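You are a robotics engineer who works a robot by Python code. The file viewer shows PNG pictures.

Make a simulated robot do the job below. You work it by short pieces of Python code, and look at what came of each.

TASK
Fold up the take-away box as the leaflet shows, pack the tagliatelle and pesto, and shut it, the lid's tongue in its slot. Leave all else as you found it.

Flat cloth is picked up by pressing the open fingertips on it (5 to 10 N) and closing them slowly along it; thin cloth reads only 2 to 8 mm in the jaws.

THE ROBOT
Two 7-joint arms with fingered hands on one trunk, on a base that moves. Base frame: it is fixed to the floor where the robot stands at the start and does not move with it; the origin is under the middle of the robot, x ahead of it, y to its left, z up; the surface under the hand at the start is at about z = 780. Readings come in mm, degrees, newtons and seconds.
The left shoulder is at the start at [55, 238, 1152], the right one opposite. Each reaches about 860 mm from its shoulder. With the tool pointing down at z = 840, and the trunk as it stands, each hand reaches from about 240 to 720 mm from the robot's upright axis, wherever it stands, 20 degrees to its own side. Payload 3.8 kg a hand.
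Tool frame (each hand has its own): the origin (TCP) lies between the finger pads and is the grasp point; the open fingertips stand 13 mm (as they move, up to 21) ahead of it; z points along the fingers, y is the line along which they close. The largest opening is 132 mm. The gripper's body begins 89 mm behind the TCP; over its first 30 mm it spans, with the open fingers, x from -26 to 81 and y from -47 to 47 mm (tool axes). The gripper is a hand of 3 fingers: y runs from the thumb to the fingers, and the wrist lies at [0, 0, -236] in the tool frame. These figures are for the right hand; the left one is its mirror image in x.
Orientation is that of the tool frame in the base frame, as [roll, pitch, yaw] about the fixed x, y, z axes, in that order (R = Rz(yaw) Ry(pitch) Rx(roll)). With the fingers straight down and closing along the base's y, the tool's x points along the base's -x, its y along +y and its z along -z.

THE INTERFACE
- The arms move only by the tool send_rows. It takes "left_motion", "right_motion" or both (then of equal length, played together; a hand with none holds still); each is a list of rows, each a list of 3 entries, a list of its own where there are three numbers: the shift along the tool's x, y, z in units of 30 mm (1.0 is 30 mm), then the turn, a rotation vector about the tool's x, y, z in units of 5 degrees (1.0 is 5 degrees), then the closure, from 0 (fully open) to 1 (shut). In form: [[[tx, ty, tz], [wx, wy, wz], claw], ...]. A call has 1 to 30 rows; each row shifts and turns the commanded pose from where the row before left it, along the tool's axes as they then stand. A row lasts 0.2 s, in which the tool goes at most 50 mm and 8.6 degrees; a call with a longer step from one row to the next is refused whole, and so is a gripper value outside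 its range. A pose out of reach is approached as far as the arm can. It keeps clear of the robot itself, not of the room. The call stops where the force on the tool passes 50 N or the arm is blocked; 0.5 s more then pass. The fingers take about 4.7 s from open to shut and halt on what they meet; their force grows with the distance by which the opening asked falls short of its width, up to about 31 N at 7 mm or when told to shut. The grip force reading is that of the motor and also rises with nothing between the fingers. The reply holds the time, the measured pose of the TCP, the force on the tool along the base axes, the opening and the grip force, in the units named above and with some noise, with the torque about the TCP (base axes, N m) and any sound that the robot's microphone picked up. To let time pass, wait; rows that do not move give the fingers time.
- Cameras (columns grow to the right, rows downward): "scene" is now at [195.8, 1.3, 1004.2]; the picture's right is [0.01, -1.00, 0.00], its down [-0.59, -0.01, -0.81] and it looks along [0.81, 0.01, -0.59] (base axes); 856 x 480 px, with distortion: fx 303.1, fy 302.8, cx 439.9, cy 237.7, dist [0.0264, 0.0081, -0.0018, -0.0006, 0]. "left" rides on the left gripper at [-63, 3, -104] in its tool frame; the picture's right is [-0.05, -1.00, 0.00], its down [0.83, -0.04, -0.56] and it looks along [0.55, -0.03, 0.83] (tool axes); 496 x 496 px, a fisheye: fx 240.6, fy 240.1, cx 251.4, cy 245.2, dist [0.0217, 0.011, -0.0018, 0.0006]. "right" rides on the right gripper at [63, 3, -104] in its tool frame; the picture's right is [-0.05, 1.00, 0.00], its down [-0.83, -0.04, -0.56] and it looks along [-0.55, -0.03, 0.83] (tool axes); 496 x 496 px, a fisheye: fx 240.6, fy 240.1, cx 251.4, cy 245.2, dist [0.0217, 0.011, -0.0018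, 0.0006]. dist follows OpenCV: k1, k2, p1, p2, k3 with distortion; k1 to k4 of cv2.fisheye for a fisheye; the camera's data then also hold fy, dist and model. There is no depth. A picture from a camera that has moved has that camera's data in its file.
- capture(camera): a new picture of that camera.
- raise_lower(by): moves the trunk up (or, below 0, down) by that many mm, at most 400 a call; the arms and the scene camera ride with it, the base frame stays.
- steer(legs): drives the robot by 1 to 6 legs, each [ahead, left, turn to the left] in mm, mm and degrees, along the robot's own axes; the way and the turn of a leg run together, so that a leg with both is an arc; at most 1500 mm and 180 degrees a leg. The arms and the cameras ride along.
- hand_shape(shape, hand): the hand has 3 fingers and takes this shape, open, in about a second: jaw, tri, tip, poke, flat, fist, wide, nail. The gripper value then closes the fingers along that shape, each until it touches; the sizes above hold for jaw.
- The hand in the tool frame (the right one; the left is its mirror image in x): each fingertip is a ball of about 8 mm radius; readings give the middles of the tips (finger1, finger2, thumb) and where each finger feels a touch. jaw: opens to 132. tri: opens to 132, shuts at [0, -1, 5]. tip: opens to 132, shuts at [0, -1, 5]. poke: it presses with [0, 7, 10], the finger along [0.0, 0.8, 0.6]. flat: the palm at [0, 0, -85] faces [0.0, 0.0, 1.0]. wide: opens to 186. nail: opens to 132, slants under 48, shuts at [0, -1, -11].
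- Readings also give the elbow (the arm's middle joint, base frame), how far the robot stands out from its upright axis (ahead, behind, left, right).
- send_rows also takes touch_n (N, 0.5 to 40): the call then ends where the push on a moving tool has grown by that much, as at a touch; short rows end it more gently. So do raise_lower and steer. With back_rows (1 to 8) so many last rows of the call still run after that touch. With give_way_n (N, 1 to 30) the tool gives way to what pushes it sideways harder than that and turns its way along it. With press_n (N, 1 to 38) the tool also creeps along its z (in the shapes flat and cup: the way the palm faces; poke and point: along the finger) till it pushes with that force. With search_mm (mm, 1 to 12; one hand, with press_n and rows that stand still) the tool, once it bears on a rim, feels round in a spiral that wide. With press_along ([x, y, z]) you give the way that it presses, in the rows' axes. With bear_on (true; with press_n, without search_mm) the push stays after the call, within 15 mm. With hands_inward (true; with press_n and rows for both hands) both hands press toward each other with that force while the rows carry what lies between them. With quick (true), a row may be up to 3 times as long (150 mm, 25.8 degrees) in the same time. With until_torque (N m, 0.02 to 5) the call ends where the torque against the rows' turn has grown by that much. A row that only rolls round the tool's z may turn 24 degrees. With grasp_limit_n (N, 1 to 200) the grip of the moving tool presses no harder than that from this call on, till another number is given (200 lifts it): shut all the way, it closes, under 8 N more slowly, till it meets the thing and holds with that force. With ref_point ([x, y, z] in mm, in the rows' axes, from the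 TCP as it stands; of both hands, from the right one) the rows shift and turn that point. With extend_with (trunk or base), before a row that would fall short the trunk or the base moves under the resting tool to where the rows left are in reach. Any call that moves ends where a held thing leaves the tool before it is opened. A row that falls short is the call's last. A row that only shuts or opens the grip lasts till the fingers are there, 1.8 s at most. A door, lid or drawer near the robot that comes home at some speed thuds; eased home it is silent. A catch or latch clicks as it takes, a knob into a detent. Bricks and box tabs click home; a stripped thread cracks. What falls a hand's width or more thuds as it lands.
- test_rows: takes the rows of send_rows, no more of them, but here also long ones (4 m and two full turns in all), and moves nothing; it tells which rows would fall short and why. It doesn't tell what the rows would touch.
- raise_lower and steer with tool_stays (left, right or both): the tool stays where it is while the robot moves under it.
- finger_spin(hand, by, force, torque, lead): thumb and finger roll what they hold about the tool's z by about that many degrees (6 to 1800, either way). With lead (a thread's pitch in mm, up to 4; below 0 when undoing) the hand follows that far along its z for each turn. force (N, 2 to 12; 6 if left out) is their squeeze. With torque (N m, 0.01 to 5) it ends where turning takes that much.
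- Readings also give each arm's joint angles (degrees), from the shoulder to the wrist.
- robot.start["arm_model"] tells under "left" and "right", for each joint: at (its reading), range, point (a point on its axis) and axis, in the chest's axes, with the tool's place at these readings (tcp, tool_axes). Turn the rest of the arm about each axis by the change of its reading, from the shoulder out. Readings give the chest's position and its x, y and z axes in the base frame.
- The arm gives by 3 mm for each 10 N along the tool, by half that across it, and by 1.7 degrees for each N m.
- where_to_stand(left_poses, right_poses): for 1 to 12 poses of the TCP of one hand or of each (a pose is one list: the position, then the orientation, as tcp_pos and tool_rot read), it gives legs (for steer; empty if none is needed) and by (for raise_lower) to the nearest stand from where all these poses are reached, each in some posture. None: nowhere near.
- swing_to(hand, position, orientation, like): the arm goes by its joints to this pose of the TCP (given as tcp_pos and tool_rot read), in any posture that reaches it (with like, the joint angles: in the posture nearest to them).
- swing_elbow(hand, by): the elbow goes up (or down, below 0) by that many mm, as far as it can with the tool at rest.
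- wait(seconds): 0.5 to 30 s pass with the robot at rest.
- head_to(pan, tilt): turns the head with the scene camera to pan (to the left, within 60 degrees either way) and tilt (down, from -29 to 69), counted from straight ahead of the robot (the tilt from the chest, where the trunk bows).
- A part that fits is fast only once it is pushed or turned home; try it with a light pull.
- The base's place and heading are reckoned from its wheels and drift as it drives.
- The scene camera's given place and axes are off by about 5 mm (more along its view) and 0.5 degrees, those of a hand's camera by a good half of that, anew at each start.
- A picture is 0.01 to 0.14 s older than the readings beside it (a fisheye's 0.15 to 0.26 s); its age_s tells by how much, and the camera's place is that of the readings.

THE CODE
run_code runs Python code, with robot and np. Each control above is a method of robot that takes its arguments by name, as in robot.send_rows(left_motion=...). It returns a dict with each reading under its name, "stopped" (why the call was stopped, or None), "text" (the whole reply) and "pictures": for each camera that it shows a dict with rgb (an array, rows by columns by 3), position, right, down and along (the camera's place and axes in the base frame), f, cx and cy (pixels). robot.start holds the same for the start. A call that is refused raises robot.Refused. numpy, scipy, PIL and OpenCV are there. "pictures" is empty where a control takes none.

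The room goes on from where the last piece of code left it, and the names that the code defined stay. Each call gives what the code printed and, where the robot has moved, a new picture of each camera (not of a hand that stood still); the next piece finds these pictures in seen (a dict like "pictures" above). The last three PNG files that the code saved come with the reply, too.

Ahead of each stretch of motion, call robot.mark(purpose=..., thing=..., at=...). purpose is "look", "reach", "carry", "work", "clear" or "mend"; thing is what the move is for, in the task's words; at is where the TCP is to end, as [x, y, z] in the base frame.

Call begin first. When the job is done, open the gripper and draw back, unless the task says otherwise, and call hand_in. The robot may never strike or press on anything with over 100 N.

Request:
begin()

```text
The code runs in /workdir/runs/start0.
time: 0.0
left_tcp_pos: [464.0, 243.7, 925.9]
left_tool_rot: [-179.9, 0.0, 180.0]
left_force: [-0.4, 0.5, -0.3]
left_moment: [0.0, -0.01, 0.04]
left_opening: 131.9
left_gripper_force: 0.1
left_shape: jaw
left_fingertips: [[-12.6, 73.5, 4.9], [11.9, 74.5, 4.9], [-0.4, -74.8, 4.2]]
left_joint angles: [75.3, 67.6, -48.3, 108.9, -93.5, 98.2, -33.7]
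left_elbow: [273.9, 473.4, 1123.1]
right_tcp_pos: [506.1, -173.9, 960.1]
right_tool_rot: [180.0, 0.2, -180.0]
right_force: [-0.1, 0.1, -0.1]
right_moment: [0.0, -0.04, 0.03]
right_opening: 131.8
right_gripper_force: 0.0
right_shape: jaw
right_fingertips: [[11.9, 74.2, 4.9], [-12.4, 73.7, 4.9], [0.2, -74.3, 4.0]]
right_joint angles: [79.4, 48.6, -39.2, 96.6, 78.1, -112.5, -32.4]
right_elbow: [332.2, -390.1, 1090.7]
trunk travel left (down, up): [-444.0, 37.0]
robot x, y, heading: [-1.3, 2.3, 0.0]
stands out: [556.0, 280.0, 545.0, 470.0]
chest position: [12.5, -0.1, 1149.5]
chest axes: [[0.9593, 0.0, -0.2823], [0.0, 1.0, 0.0], [0.2823, 0.0, 0.9593]]
head pan, tilt: [0.8, 36.0]
at 0 s; pictures: scene, right, left
```

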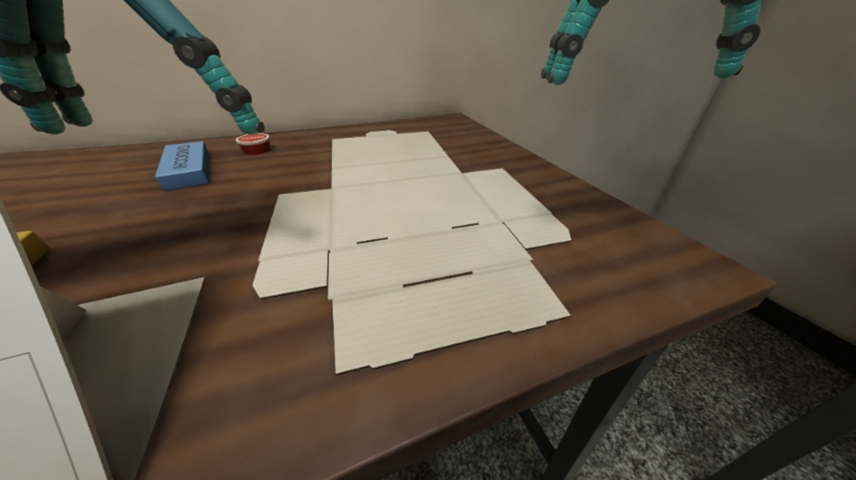

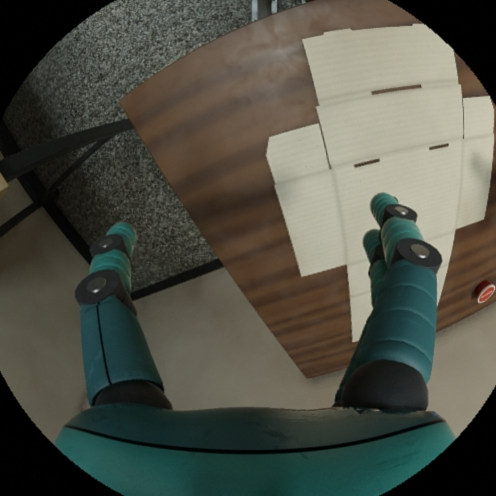

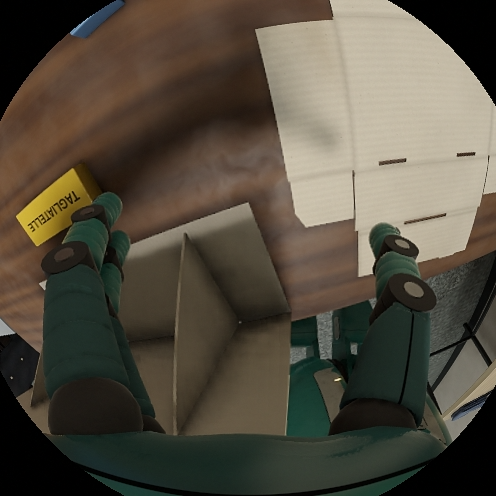

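```python
from PIL import Image
import cv2, json
print(robot.start.keys())
for k,v in robot.start['pictures'].items():
    print(k,{a:(b if a!='rgb' else b.shape) for a,b in v.items()})
print(robot.start['arm_model'])
P0=robot.start['pictures']
Image.fromarray(P0['scene']['rgb']).resize((1712,960),Image.LANCZOS).save('s0.png')
Image.fromarray(P0['left']['rgb']).resize((992,992),Image.LANCZOS).save('l0.png')
Image.fromarray(P0['right']['rgb']).resize((992,992),Image.LANCZOS).save('r0.png')
```

```text
dict_keys(['stopped', 'text', 'time', 'left_tcp_pos', 'left_tool_rot', 'left_force', 'left_moment', 'left_opening', 'left_gripper_force', 'left_shape', 'left_fingertips', 'left_joint angles', 'left_elbow', 'right_tcp_pos', 'right_tool_rot', 'right_force', 'right_moment', 'right_opening', 'right_gripper_force', 'right_shape', 'right_fingertips', 'right_joint angles', 'right_elbow', 'trunk travel left (down, up)', 'robot x, y, heading', 'stands out', 'chest position', 'chest axes', 'head pan, tilt', 'pictures', 'arm_model'])
scene {'position': array([ 195.8,    1.3, 1004.2]), 'right': array([ 0.0141, -0.9999,  0.    ]), 'down': array([-0.5881, -0.0083, -0.8087]), 'along': array([ 0.8086,  0.0114, -0.5882]), 'f': 303.1, 'cx': 439.9, 'cy': 237.7, 'fy': 302.8, 'dist': array([ 0.0264,  0.0081, -0.0018, -0.0006,  0.    ]), 'model': 'radial', 'age_s': 0.083, 'rgb': (480, 856, 3)}
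right {'position': array([ 442.9, -168.7, 1064.1]), 'right': array([ 5.260e-02,  9.986e-01, -9.000e-04]), 'down': array([ 0.8302, -0.0432,  0.5557]), 'along': array([ 0.5548, -0.0299, -0.8315]), 'f': 240.6, 'cx': 251.4, 'cy': 245.2, 'fy': 240.1, 'dist': array([ 0.0217,  0.011 , -0.0018,  0.0006]), 'model': 'fisheye', 'age_s': 0.239, 'rgb': (496, 496, 3)}
left {'position': array([ 527.2,  248.5, 1029.8]), 'right': array([ 0.0528, -0.9986, -0.001 ]), 'down': array([-0.8314, -0.0445,  0.554 ]), 'along': array([-0.5533, -0.0284, -0.8325]), 'f': 240.6, 'cx': 251.4, 'cy': 245.2, 'fy': 240.1, 'dist': array([ 0.0217,  0.011 , -0.0018,  0.0006]), 'model': 'fisheye', 'age_s': 0.199, 'rgb': (496, 496, 3)}
{'left': {'at': [75.31, 67.57, -48.34, 108.86, -93.53, 98.23, -33.73], 'range': [[-66.0, 170.0], [-23.0, 147.0], [-147.0, 147.0], [2.0, 144.0], [-164.0, 164.0], [-115.0, 115.0], [-172.0, 172.0]], 'point': [[20.0, 173.9, 0.0], [39.7, 238.4, 14.5], [99.4, 314.2, 21.6], [260.1, 473.3, 48.0], [330.6, 411.1, 81.1], [429.2, 244.5, 140.3], [444.7, 244.5, 87.5]], 'axis': [[0.0, -0.9553, -0.2955], [0.2536, -0.2859, 0.9241], [-0.6169, -0.7837, -0.0731], [0.3058, -0.153, -0.9397], [-0.4869, 0.823, -0.2925], [0.7978, 0.5554, 0.2347], [-0.2823, 0.0, 0.9593]], 'slides': [False, False, False, False, False, False, False], 'tcp': [495.9, 244.5, -86.4], 'tool_axes': [[-0.9593, -0.0001, -0.2823], [-0.0001, 1.0, 0.0], [0.2823, 0.0, -0.9593]]}, 'right': {'at': [79.44, 48.61, -39.15, 96.59, 78.06, -112.51, -32.42], 'range': [[-66.0, 170.0], [-23.0, 147.0], [-147.0, 147.0], [2.0, 144.0], [-164.0, 164.0], [-115.0, 115.0], [-172.0, 172.0]], 'point': [[20.0, -173.9, 0.0], [40.1, -238.0, 15.9], [121.2, -290.6, 16.4], [324.3, -392.1, 32.6], [385.4, -331.4, 82.8], [459.6, -173.6, 185.5], [475.2, -173.6, 132.7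]], 'axis': [[0.0, -0.9553, 0.2955], [-0.1832, -0.2905, -0.9392], [0.8389, -0.5443, 0.0047], [-0.2818, -0.4268, 0.8593], [0.3664, 0.7799, 0.5075], [0.8093, -0.5362, 0.2397], [0.2838, -0.0004, -0.9589]], 'slides': [False, False, False, False, False, False, False], 'tcp': [526.6, -173.7, -41.2], 'tool_axes': [[-0.9589, 0.0001, -0.2838], [0.0002, 1.0, -0.0003], [0.2838, -0.0004, -0.9589]]}}
at 0 s; pictures: s0.png, l0.png, r0.png
```

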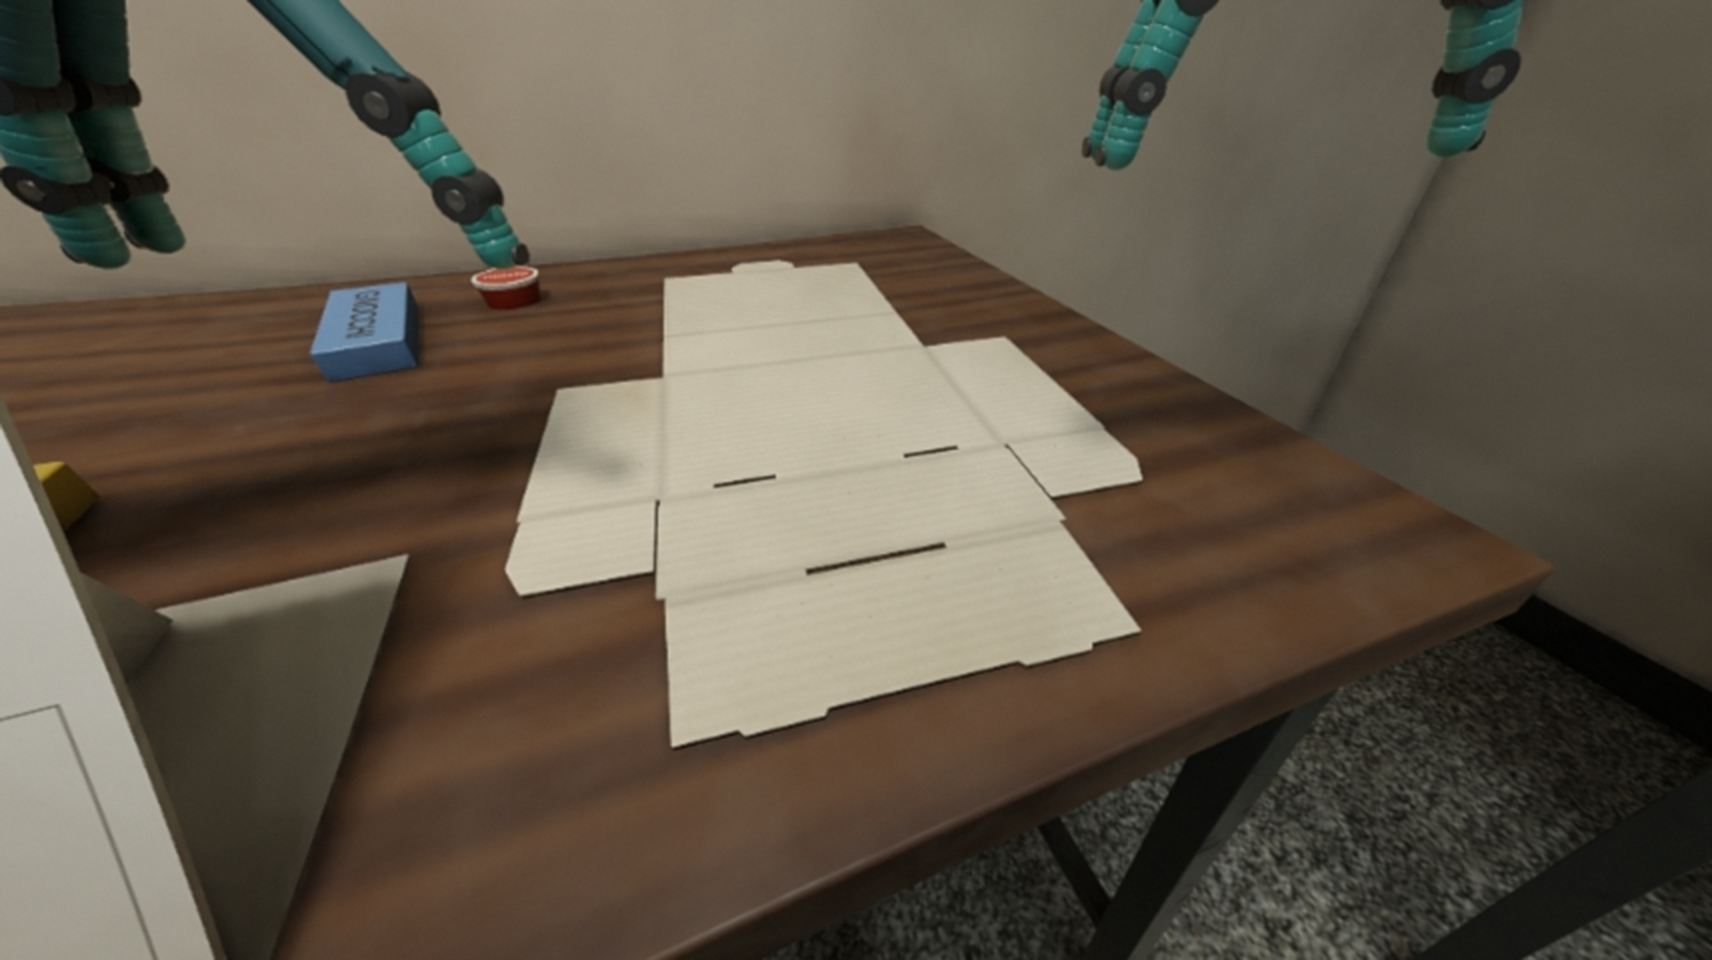

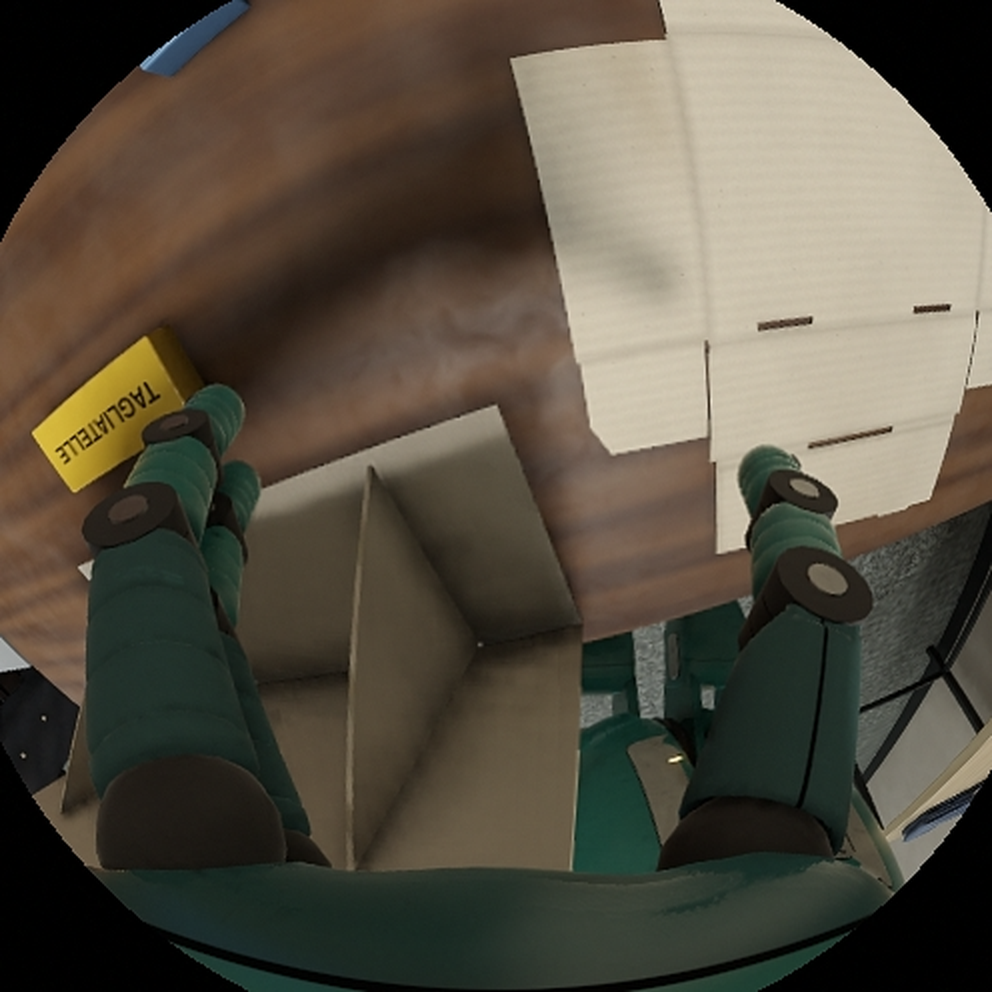

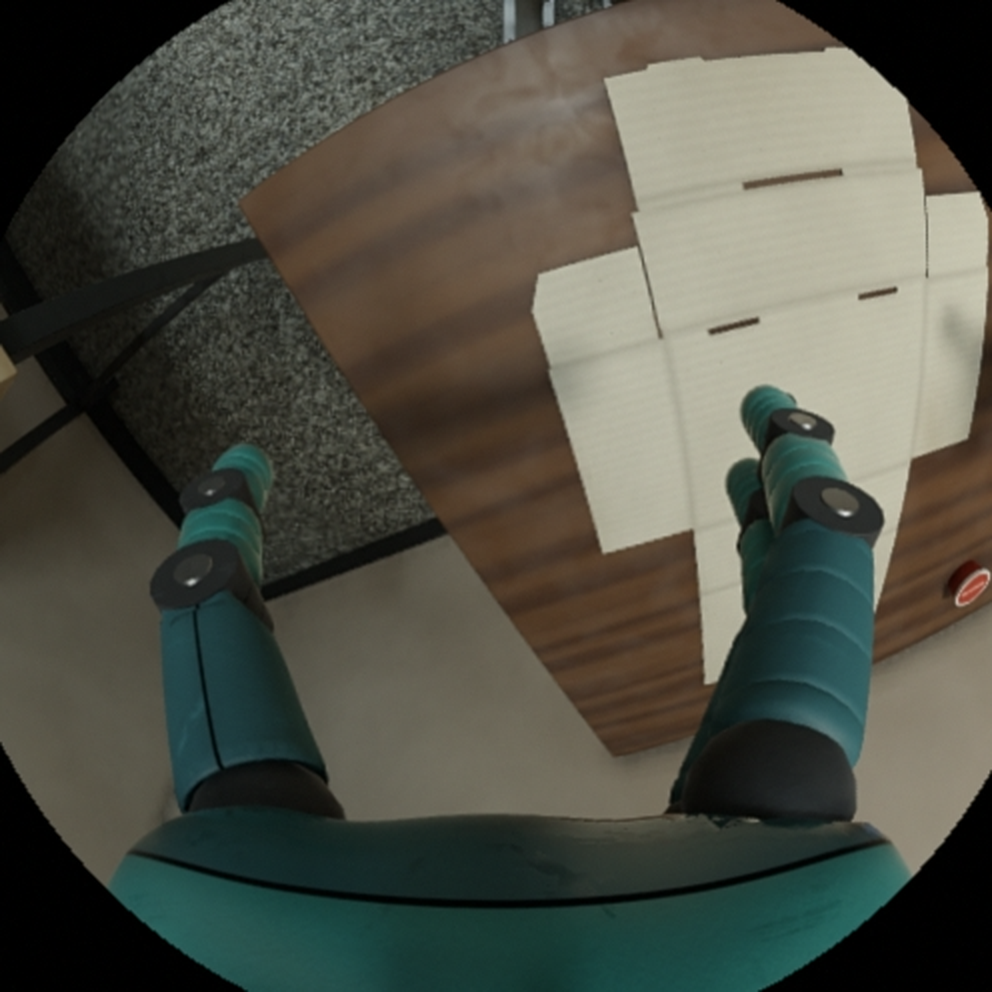

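```python
robot.mark(purpose="look", thing="leaflet", at=[464,244,926])
r=robot.head_to(pan=58, tilt=22)
print(r['text'])
c=robot.capture(camera='scene')
p=c['pictures']['scene']; S1=p
print({a:(b if a!='rgb' else b.shape) for a,b in p.items()})
Image.fromarray(p['rgb']).resize((1712,960),Image.LANCZOS).save('s1.png')
```

```text
time: 1.6
left_tcp_pos: [464.0, 243.7, 925.9]
left_tool_rot: [-179.9, 0.0, 180.0]
left_force: [0.3, 0.1, 0.8]
left_moment: [0.02, 0.02, 0.03]
left_opening: 131.9
left_gripper_force: 0.0
left_shape: jaw
left_fingertips: [[-12.6, 73.5, 4.9], [11.9, 74.5, 4.9], [-0.4, -74.8, 4.2]]
left_joint angles: [75.3, 67.6, -48.3, 108.9, -93.5, 98.2, -33.7]
left_elbow: [273.9, 473.4, 1123.1]
right_tcp_pos: [506.1, -174.0, 960.1]
right_tool_rot: [180.0, 0.2, -180.0]
right_force: [1.1, 0.1, 0.8]
right_moment: [0.01, 0.0, -0.01]
right_opening: 131.8
right_gripper_force: 0.1
right_shape: jaw
right_fingertips: [[11.9, 74.2, 4.9], [-12.4, 73.7, 4.9], [0.2, -74.3, 4.0]]
right_joint angles: [79.4, 48.6, -39.2, 96.6, 78.1, -112.5, -32.4]
right_elbow: [332.2, -390.1, 1090.7]
trunk travel left (down, up): [-444.0, 37.0]
robot x, y, heading: [-1.3, 2.3, 0.0]
stands out: [556.0, 280.0, 545.0, 470.0]
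chest position: [12.5, -0.1, 1149.5]
chest axes: [[0.9593, 0.0, -0.2823], [0.0, 1.0, 0.0], [0.2823, 0.0, 0.9593]]
head pan, tilt: [51.6, 22.0]
cut short: leg 1
{'position': array([ 165.1,   75.4, 1027.2]), 'right': array([ 0.7839, -0.6209,  0.    ]), 'down': array([-0.2325, -0.2936, -0.9272]), 'along': array([ 0.5757,  0.7268, -0.3745]), 'f': 303.1, 'cx': 439.9, 'cy': 237.7, 'fy': 302.8, 'dist': array([ 0.0264,  0.0081, -0.0018, -0.0006,  0.    ]), 'model': 'radial', 'age_s': 0.102, 'rgb': (480, 856, 3)}
at 2 s; pictures: scene, s1.png
```

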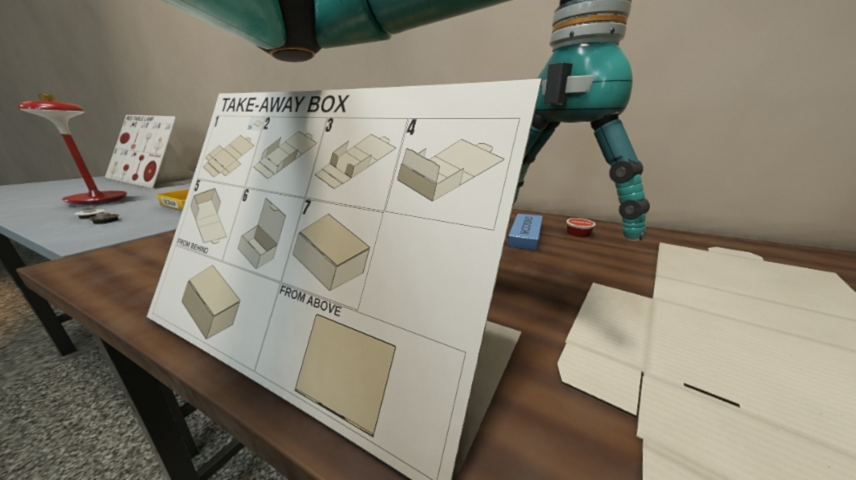

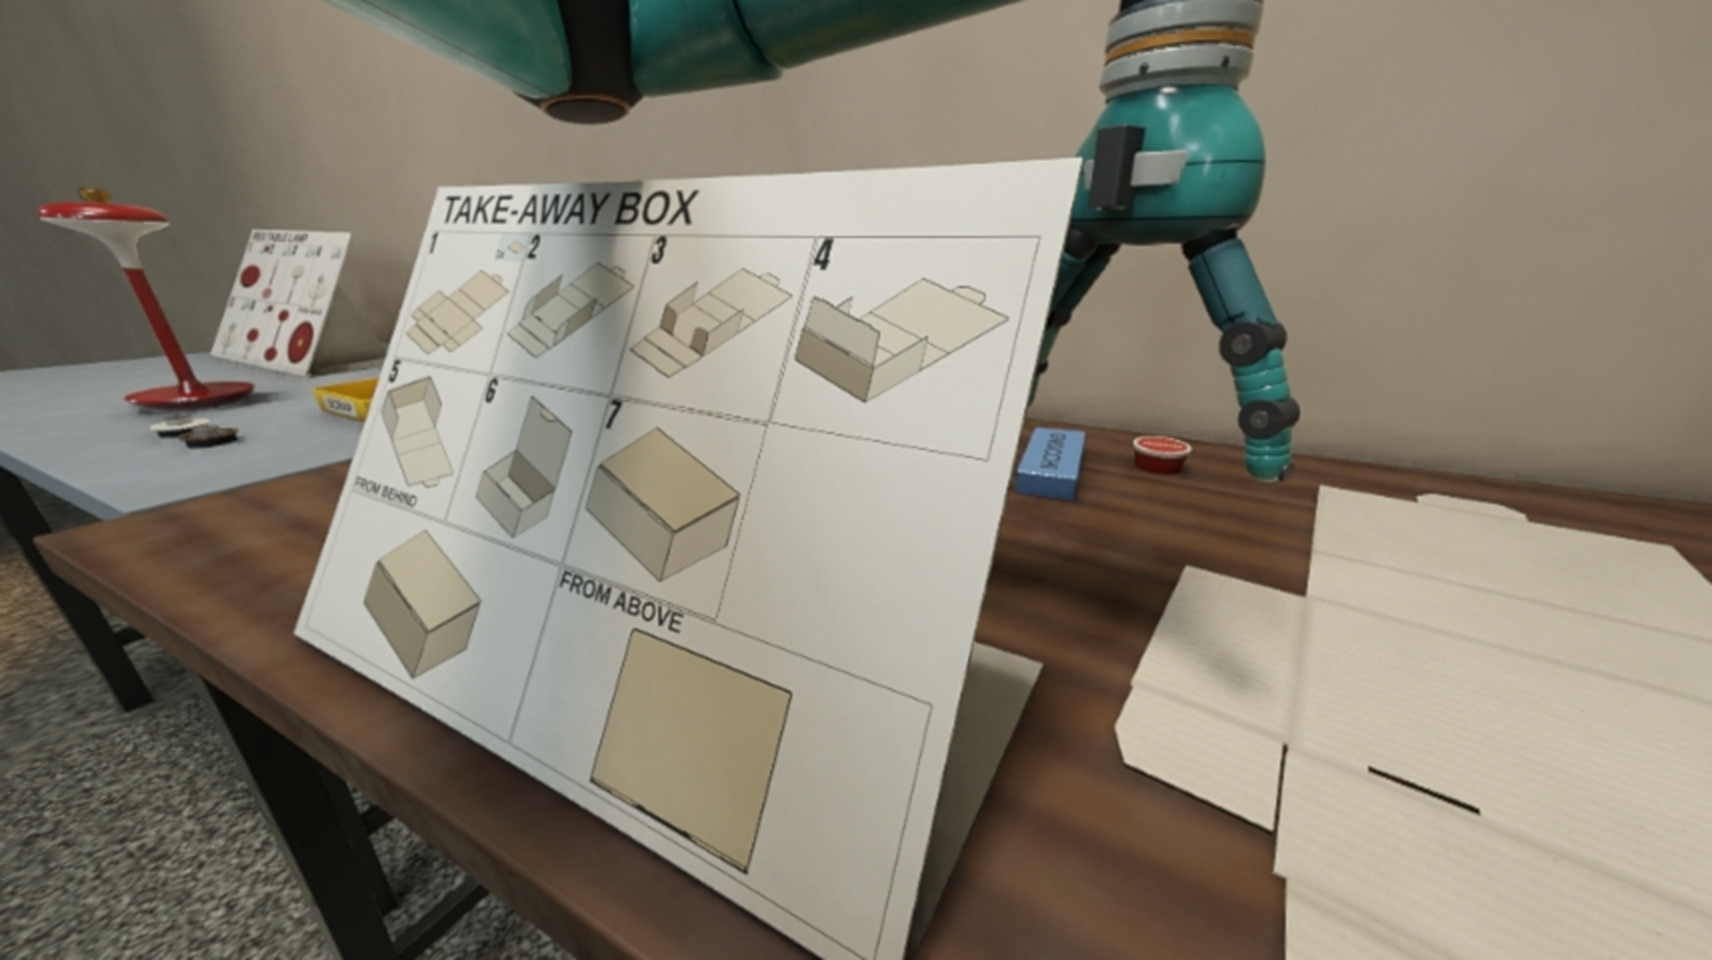

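```python
def avgcap(cam,n=6):
    acc=None
    for i in range(n):
        p=robot.capture(camera=cam)['pictures'][cam]
        acc=p['rgb'].astype(float) if acc is None else acc+p['rgb']
    q=dict(p); q['rgb']=(acc/n+0.5).astype(np.uint8); return q
S1=avgcap('scene')
src=np.float32([[438,187],[1081,157],[900,990],[294,634]])/2
W,H=1800,1300
M=cv2.getPerspectiveTransform(src,np.float32([[0,0],[W,0],[W,H],[0,H]]))
im=cv2.warpPerspective(S1['rgb'],M,(W,H),flags=cv2.INTER_CUBIC)
Image.fromarray(im).save('leaf.png')
Image.fromarray(S1['rgb'][110:215,300:520]).resize((1760,840),Image.BICUBIC).save('leaf2.png')
Image.fromarray(S1['rgb'][180:300,170:390]).resize((1760,960),Image.BICUBIC).save('leaf3.png')
```

```text
at 2 s; pictures: leaf.png, leaf2.png, leaf3.png
```

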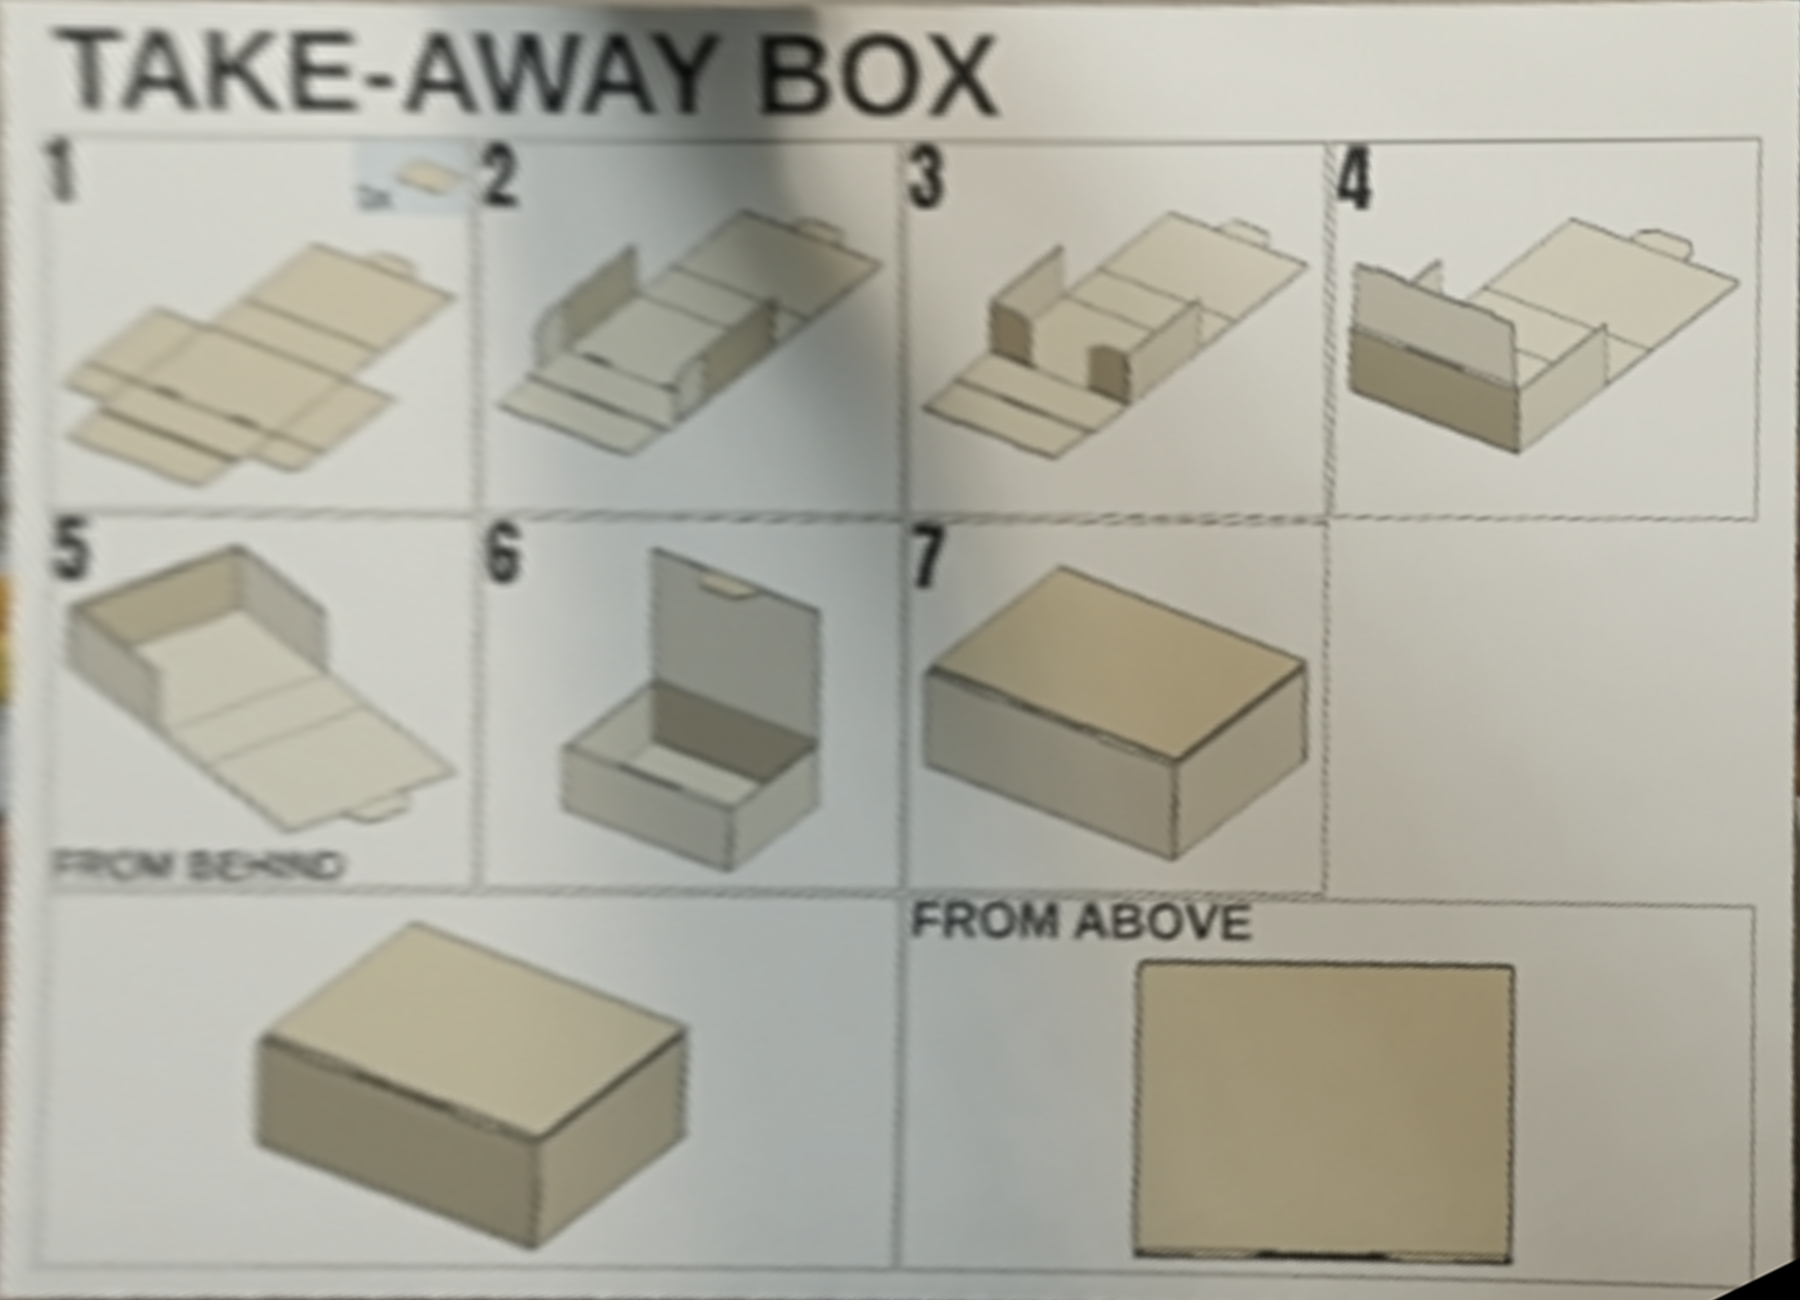

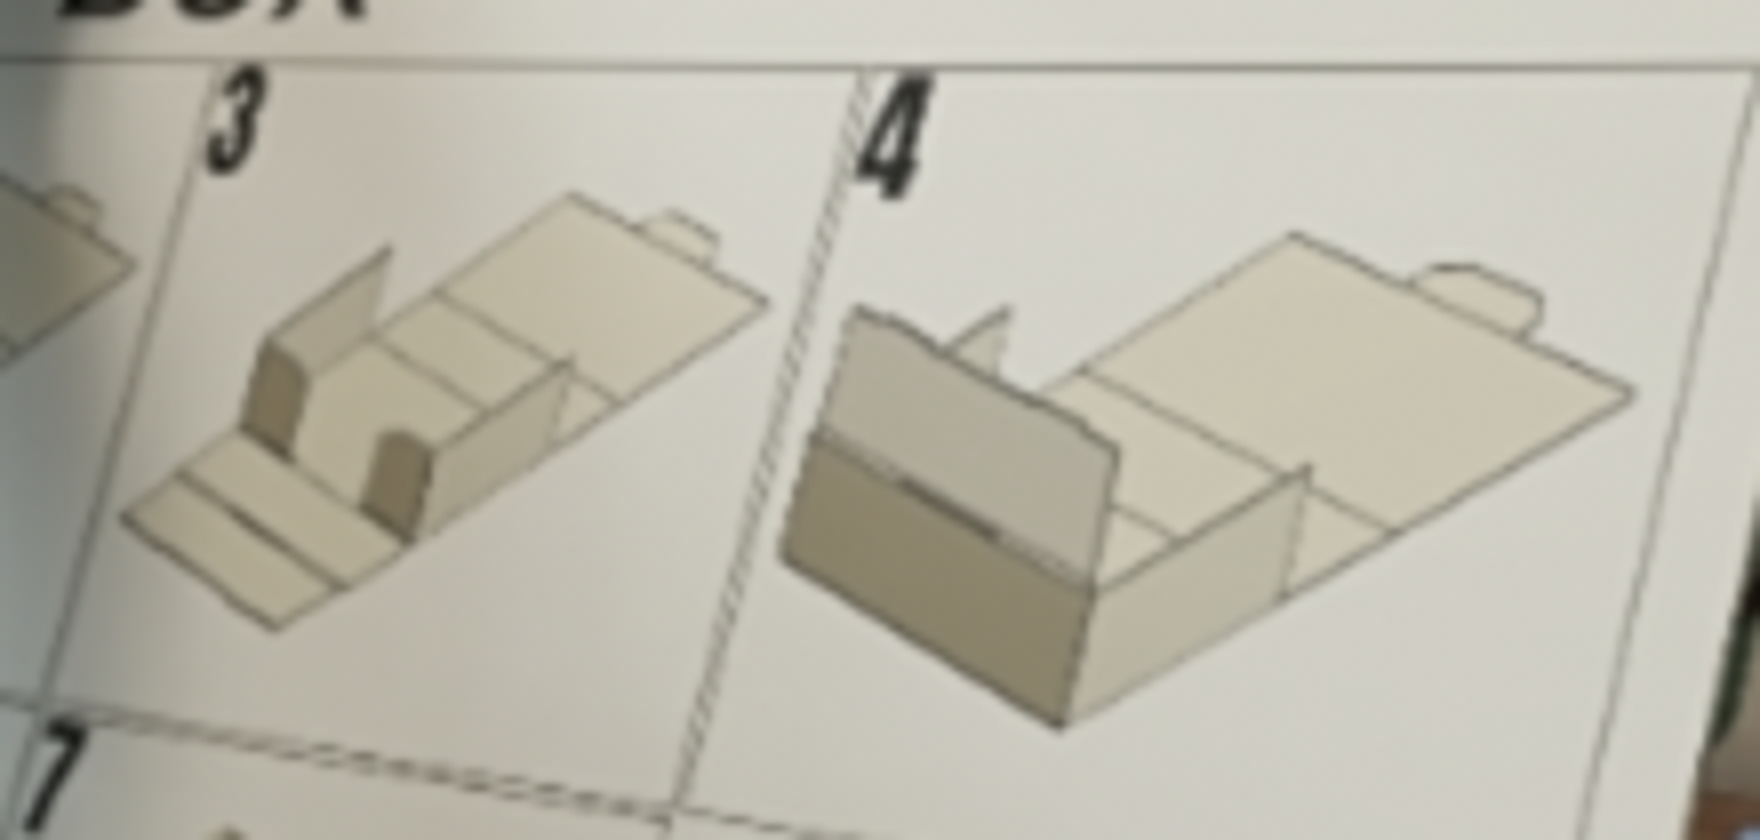

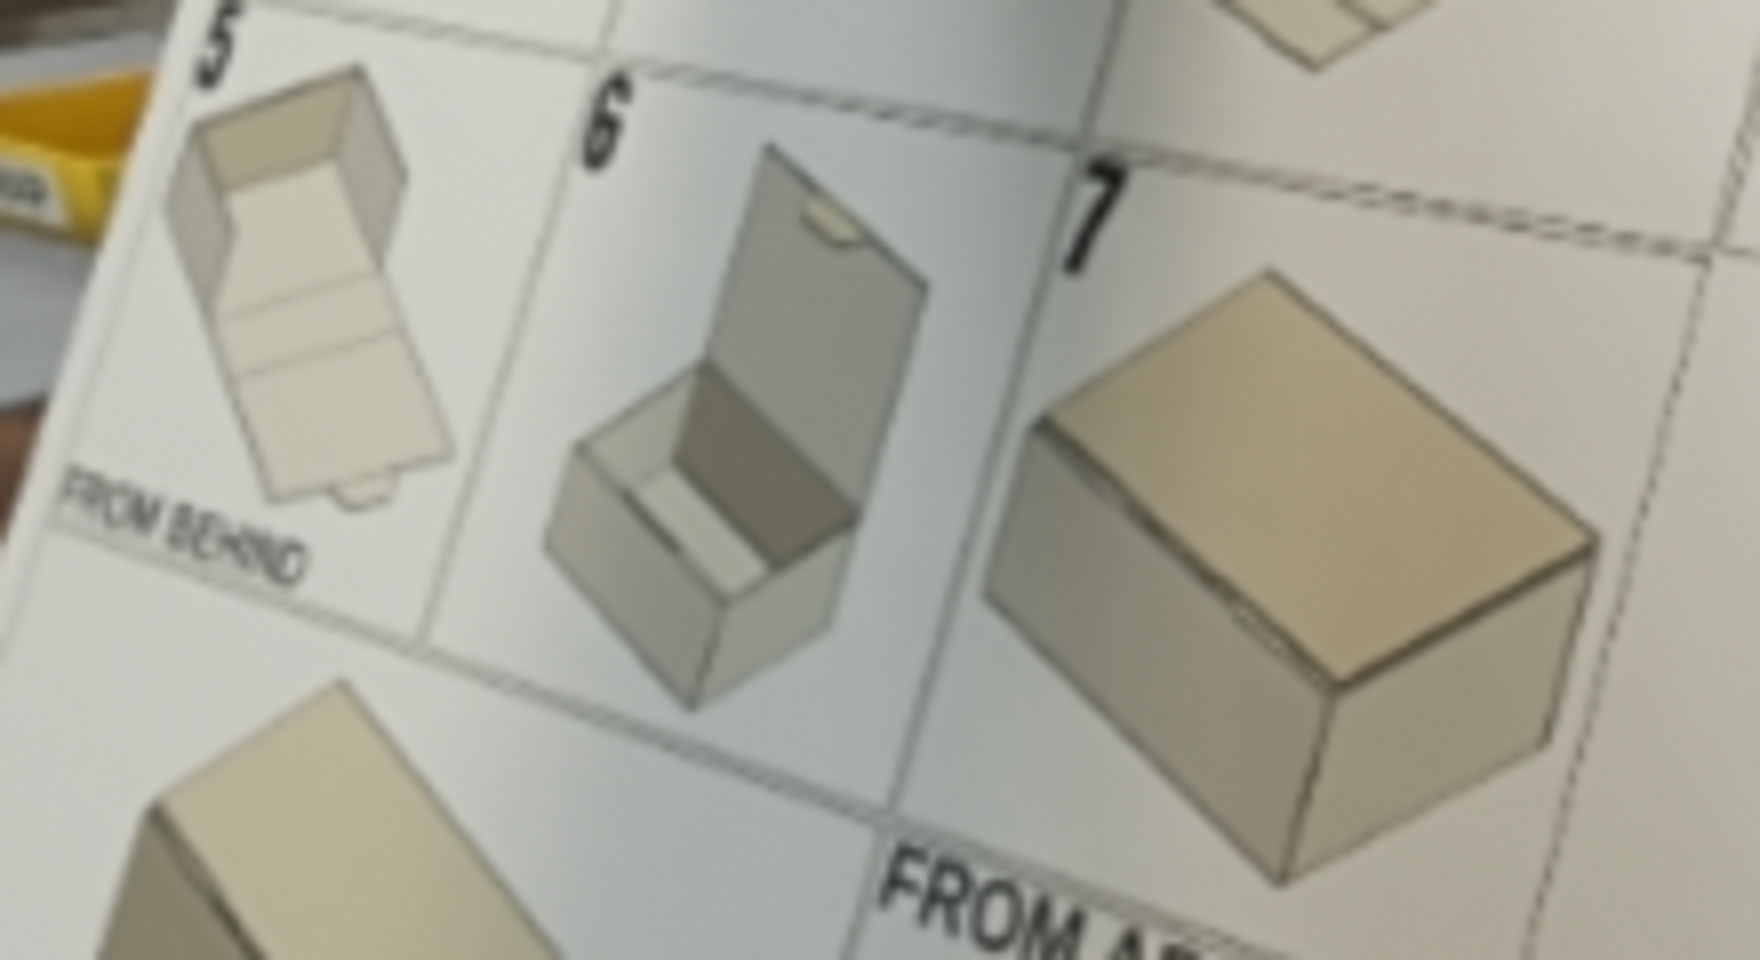

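```python
from scipy.spatial.transform import Rotation as Rot
from PIL import ImageDraw
def proj(p,X):
    X=np.asarray(X,float); sh=X.shape[:-1]; X=X.reshape(-1,3)
    d=X-p['position']; x=d@p['right']; y=d@p['down']; z=d@p['along']
    k=p['dist']
    if p['model']=='fisheye':
        r=np.hypot(x,y); th=np.arctan2(r,z)
        td=th*(1+k[0]*th**2+k[1]*th**4+k[2]*th**6+k[3]*th**8)
        s=td/np.maximum(r,1e-9); u=p['f']*x*s+p['cx']; v=p['fy']*y*s+p['cy']
        bad=th>1.35
    else:
        zz=np.maximum(z,1e-3); a=x/zz; b=y/zz; r2=a*a+b*b
        f=1+k[0]*r2+k[1]*r2**2+k[4]*r2**3
        u=p['f']*(a*f+2*k[2]*a*b+k[3]*(r2+2*a*a))+p['cx']; v=p['fy']*(b*f+k[2]*(r2+2*b*b)+2*k[3]*a*b)+p['cy']
        bad=(z<1)|(r2>5)
    u=np.where(bad,-1e4,u); v=np.where(bad,-1e4,v)
    return np.stack([u,v],-1).reshape(sh+(2,))
def ray(p,u,v):
    K=np.array([[p['f'],0,p['cx']],[0,p['fy'],p['cy']],[0,0,1.]])
    pt=np.array([[[u,v]]],float)
    if p['model']=='fisheye': n=cv2.fisheye.undistortPoints(pt,K,np.array(p['dist'],float))[0,0]
    else: n=cv2.undistortPointsIter(pt,K,np.array(p['dist'],float),None,None,(3,50,1e-9))[0,0]
    d=n[0]*p['right']+n[1]*p['down']+p['along']; return d/np.linalg.norm(d)
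def onz(p,u,v,z):
    d=ray(p,u,v); return p['position']+d*(z-p['position'][2])/d[2]
def tri(obs):
    A=np.zeros((3,3)); b=np.zeros(3)
    for p,u,v in obs:
        d=ray(p,u,v); M=np.eye(3)-np.outer(d,d); A+=M; b+=M@p['position']
    X=np.linalg.solve(A,b)
    return X,[float(np.linalg.norm(np.cross(X-p['position'],ray(p,u,v)))) for p,u,v in obs]
np.set_printoptions(precision=1,suppress=True)
S0,L0,R0=P0['scene'],P0['left'],P0['right']
h=lambda a:(a-0.5)/2
pts={'innerL':[(S0,672,747),(L0,718,554)],
'innerR':[(S0,1140,631),(R0,605,78),(L0,931,499)],
'earL_front':[(S0,521,595),(L0,612,456),(S1,1125,765)],
'earR_front':[(S0,1142,479),(R0,538,274)],
'sideL_back':[(S0,557,389),(L0,511,58),(R0,969,438),(S1,1186,566)],
'sideR_back':[(S0,1005,337),(R0,604,553)],
'slotL':[(S0,807,572),(R0,843,172),(L0,809,445)],
'slotR':[(S0,945,545),(R0,743,186),(L0,892,429)],
'lidR':[(S0,858,263),(R0,705,684),(S1,1673,546)],
'tablecorner':[(S0,1553,567),(R0,240,203)],
'tablecornerfar':[(S0,920,226),(R0,614,756)],
}
for k,o in pts.items():
    o=[(p,h(u),h(v)) for p,u,v in o]
    X,e=tri(o); print(k,X,np.array(e),[onz(p,u,v,782)[:2] for p,u,v in o])
```

```text
innerL [319.7  82.3 786.3] [1.1 1.1] [array([322.9,  83. ]), array([315.4,  80.3])]
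innerR [ 374.5 -111.7  787.8] [1.7 3.  2.3] [array([ 381.7, -115.3]), array([ 370., -111.]), array([ 373.5, -117.3])]
earL_front [394.9 176.1 786.8] [1.4 1.9 0.6] [array([400. , 178.7]), array([391.2, 176.3]), array([399.9, 177.6])]
earR_front [ 483.1 -149.7  793. ] [2.6 2.6] [array([ 500.1, -155.6]), array([ 483.3, -151.3])]
sideL_back [598.7 248.1 786.8] [1.5 2.4 5.8 2.5] [array([610.6, 254.8]), array([602.4, 249.2]), array([595.2, 247.7]), array([612.4, 253.6])]
sideR_back [ 688.7 -101.7  791.5] [3.6 3.6] [array([ 716.8, -104.3]), array([ 694.1, -102.7])]
slotL [409.6  40.8 785.7] [2.7 3.4 2.2] [array([417.1,  41.9]), array([406.1,  42.1]), array([409.8,  40. ])]
slotR [429.6 -29.6 786.1] [3.  3.5 2.3] [array([438.4, -30.1]), array([426.2, -29.3]), array([429.7, -31.3])]
lidR [903.1  36.3 789.8] [1.3 7.  5.7] [array([933.4,  38.3]), array([904.7,  34.2]), array([943.8,  37.5])]
tablecorner [ 419.  -318.9  790.3] [0.1 0.1] [array([ 427.6, -331.2]), array([ 418.2, -323.5])]
tablecornerfar [1084.   -45.5  782. ] [6.4 6.4] [array([1104.8,  -42.3]), array([1072.2,  -51.5])]
at 2 s; pictures: none, as the robot has not moved
```

```python
def ortho(p,O,ang,z,ur,vr,s=2.0,grid=50,name=None):
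    # u: along box's long axis (away from robot), v: to the left. picture: up=u, left=v
    a=np.radians(ang); eu=np.array([np.cos(a),np.sin(a),0]); ev=np.array([-np.sin(a),np.cos(a),0])
    us=np.arange(ur[1],ur[0],-1/s); vs=np.arange(vr[1],vr[0],-1/s)
    U,V=np.meshgrid(us,vs,indexing='ij')
    X=np.array([O[0],O[1],z])+U[...,None]*eu+V[...,None]*ev
    uv=proj(p,X).astype(np.float32)
    im=cv2.remap(p['rgb'],uv[...,0],uv[...,1],cv2.INTER_CUBIC)
    im=Image.fromarray(im); d=ImageDraw.Draw(im,'RGBA')
    if grid:
        for u in np.arange(np.ceil(ur[0]/grid)*grid,ur[1],grid):
            y=(ur[1]-u)*s; d.line([0,y,im.size[0],y],fill=(0,0,255,60)); d.text((2,y),'%d'%u,fill=(0,255,255,255))
        for v in np.arange(np.ceil(vr[0]/grid)*grid,vr[1],grid):
            x=(vr[1]-v)*s; d.line([x,0,x,im.size[1]],fill=(0,0,255,60)); d.text((x,2),'%d'%v,fill=(0,255,255,255))
    if name: im.save(name)
    return im
O=np.array([488,25]); ang=15.7
ortho(S0,O,ang,785,(-230,460),(-260,300),name='o1.png')
ortho(R0,O,ang,783,(-230,460),(-260,300),name='o2.png')
ortho(L0,O,ang,783,(-230,460),(-260,560),name='o3.png');
```

```text
at 2 s; pictures: o1.png, o2.png, o3.png
```

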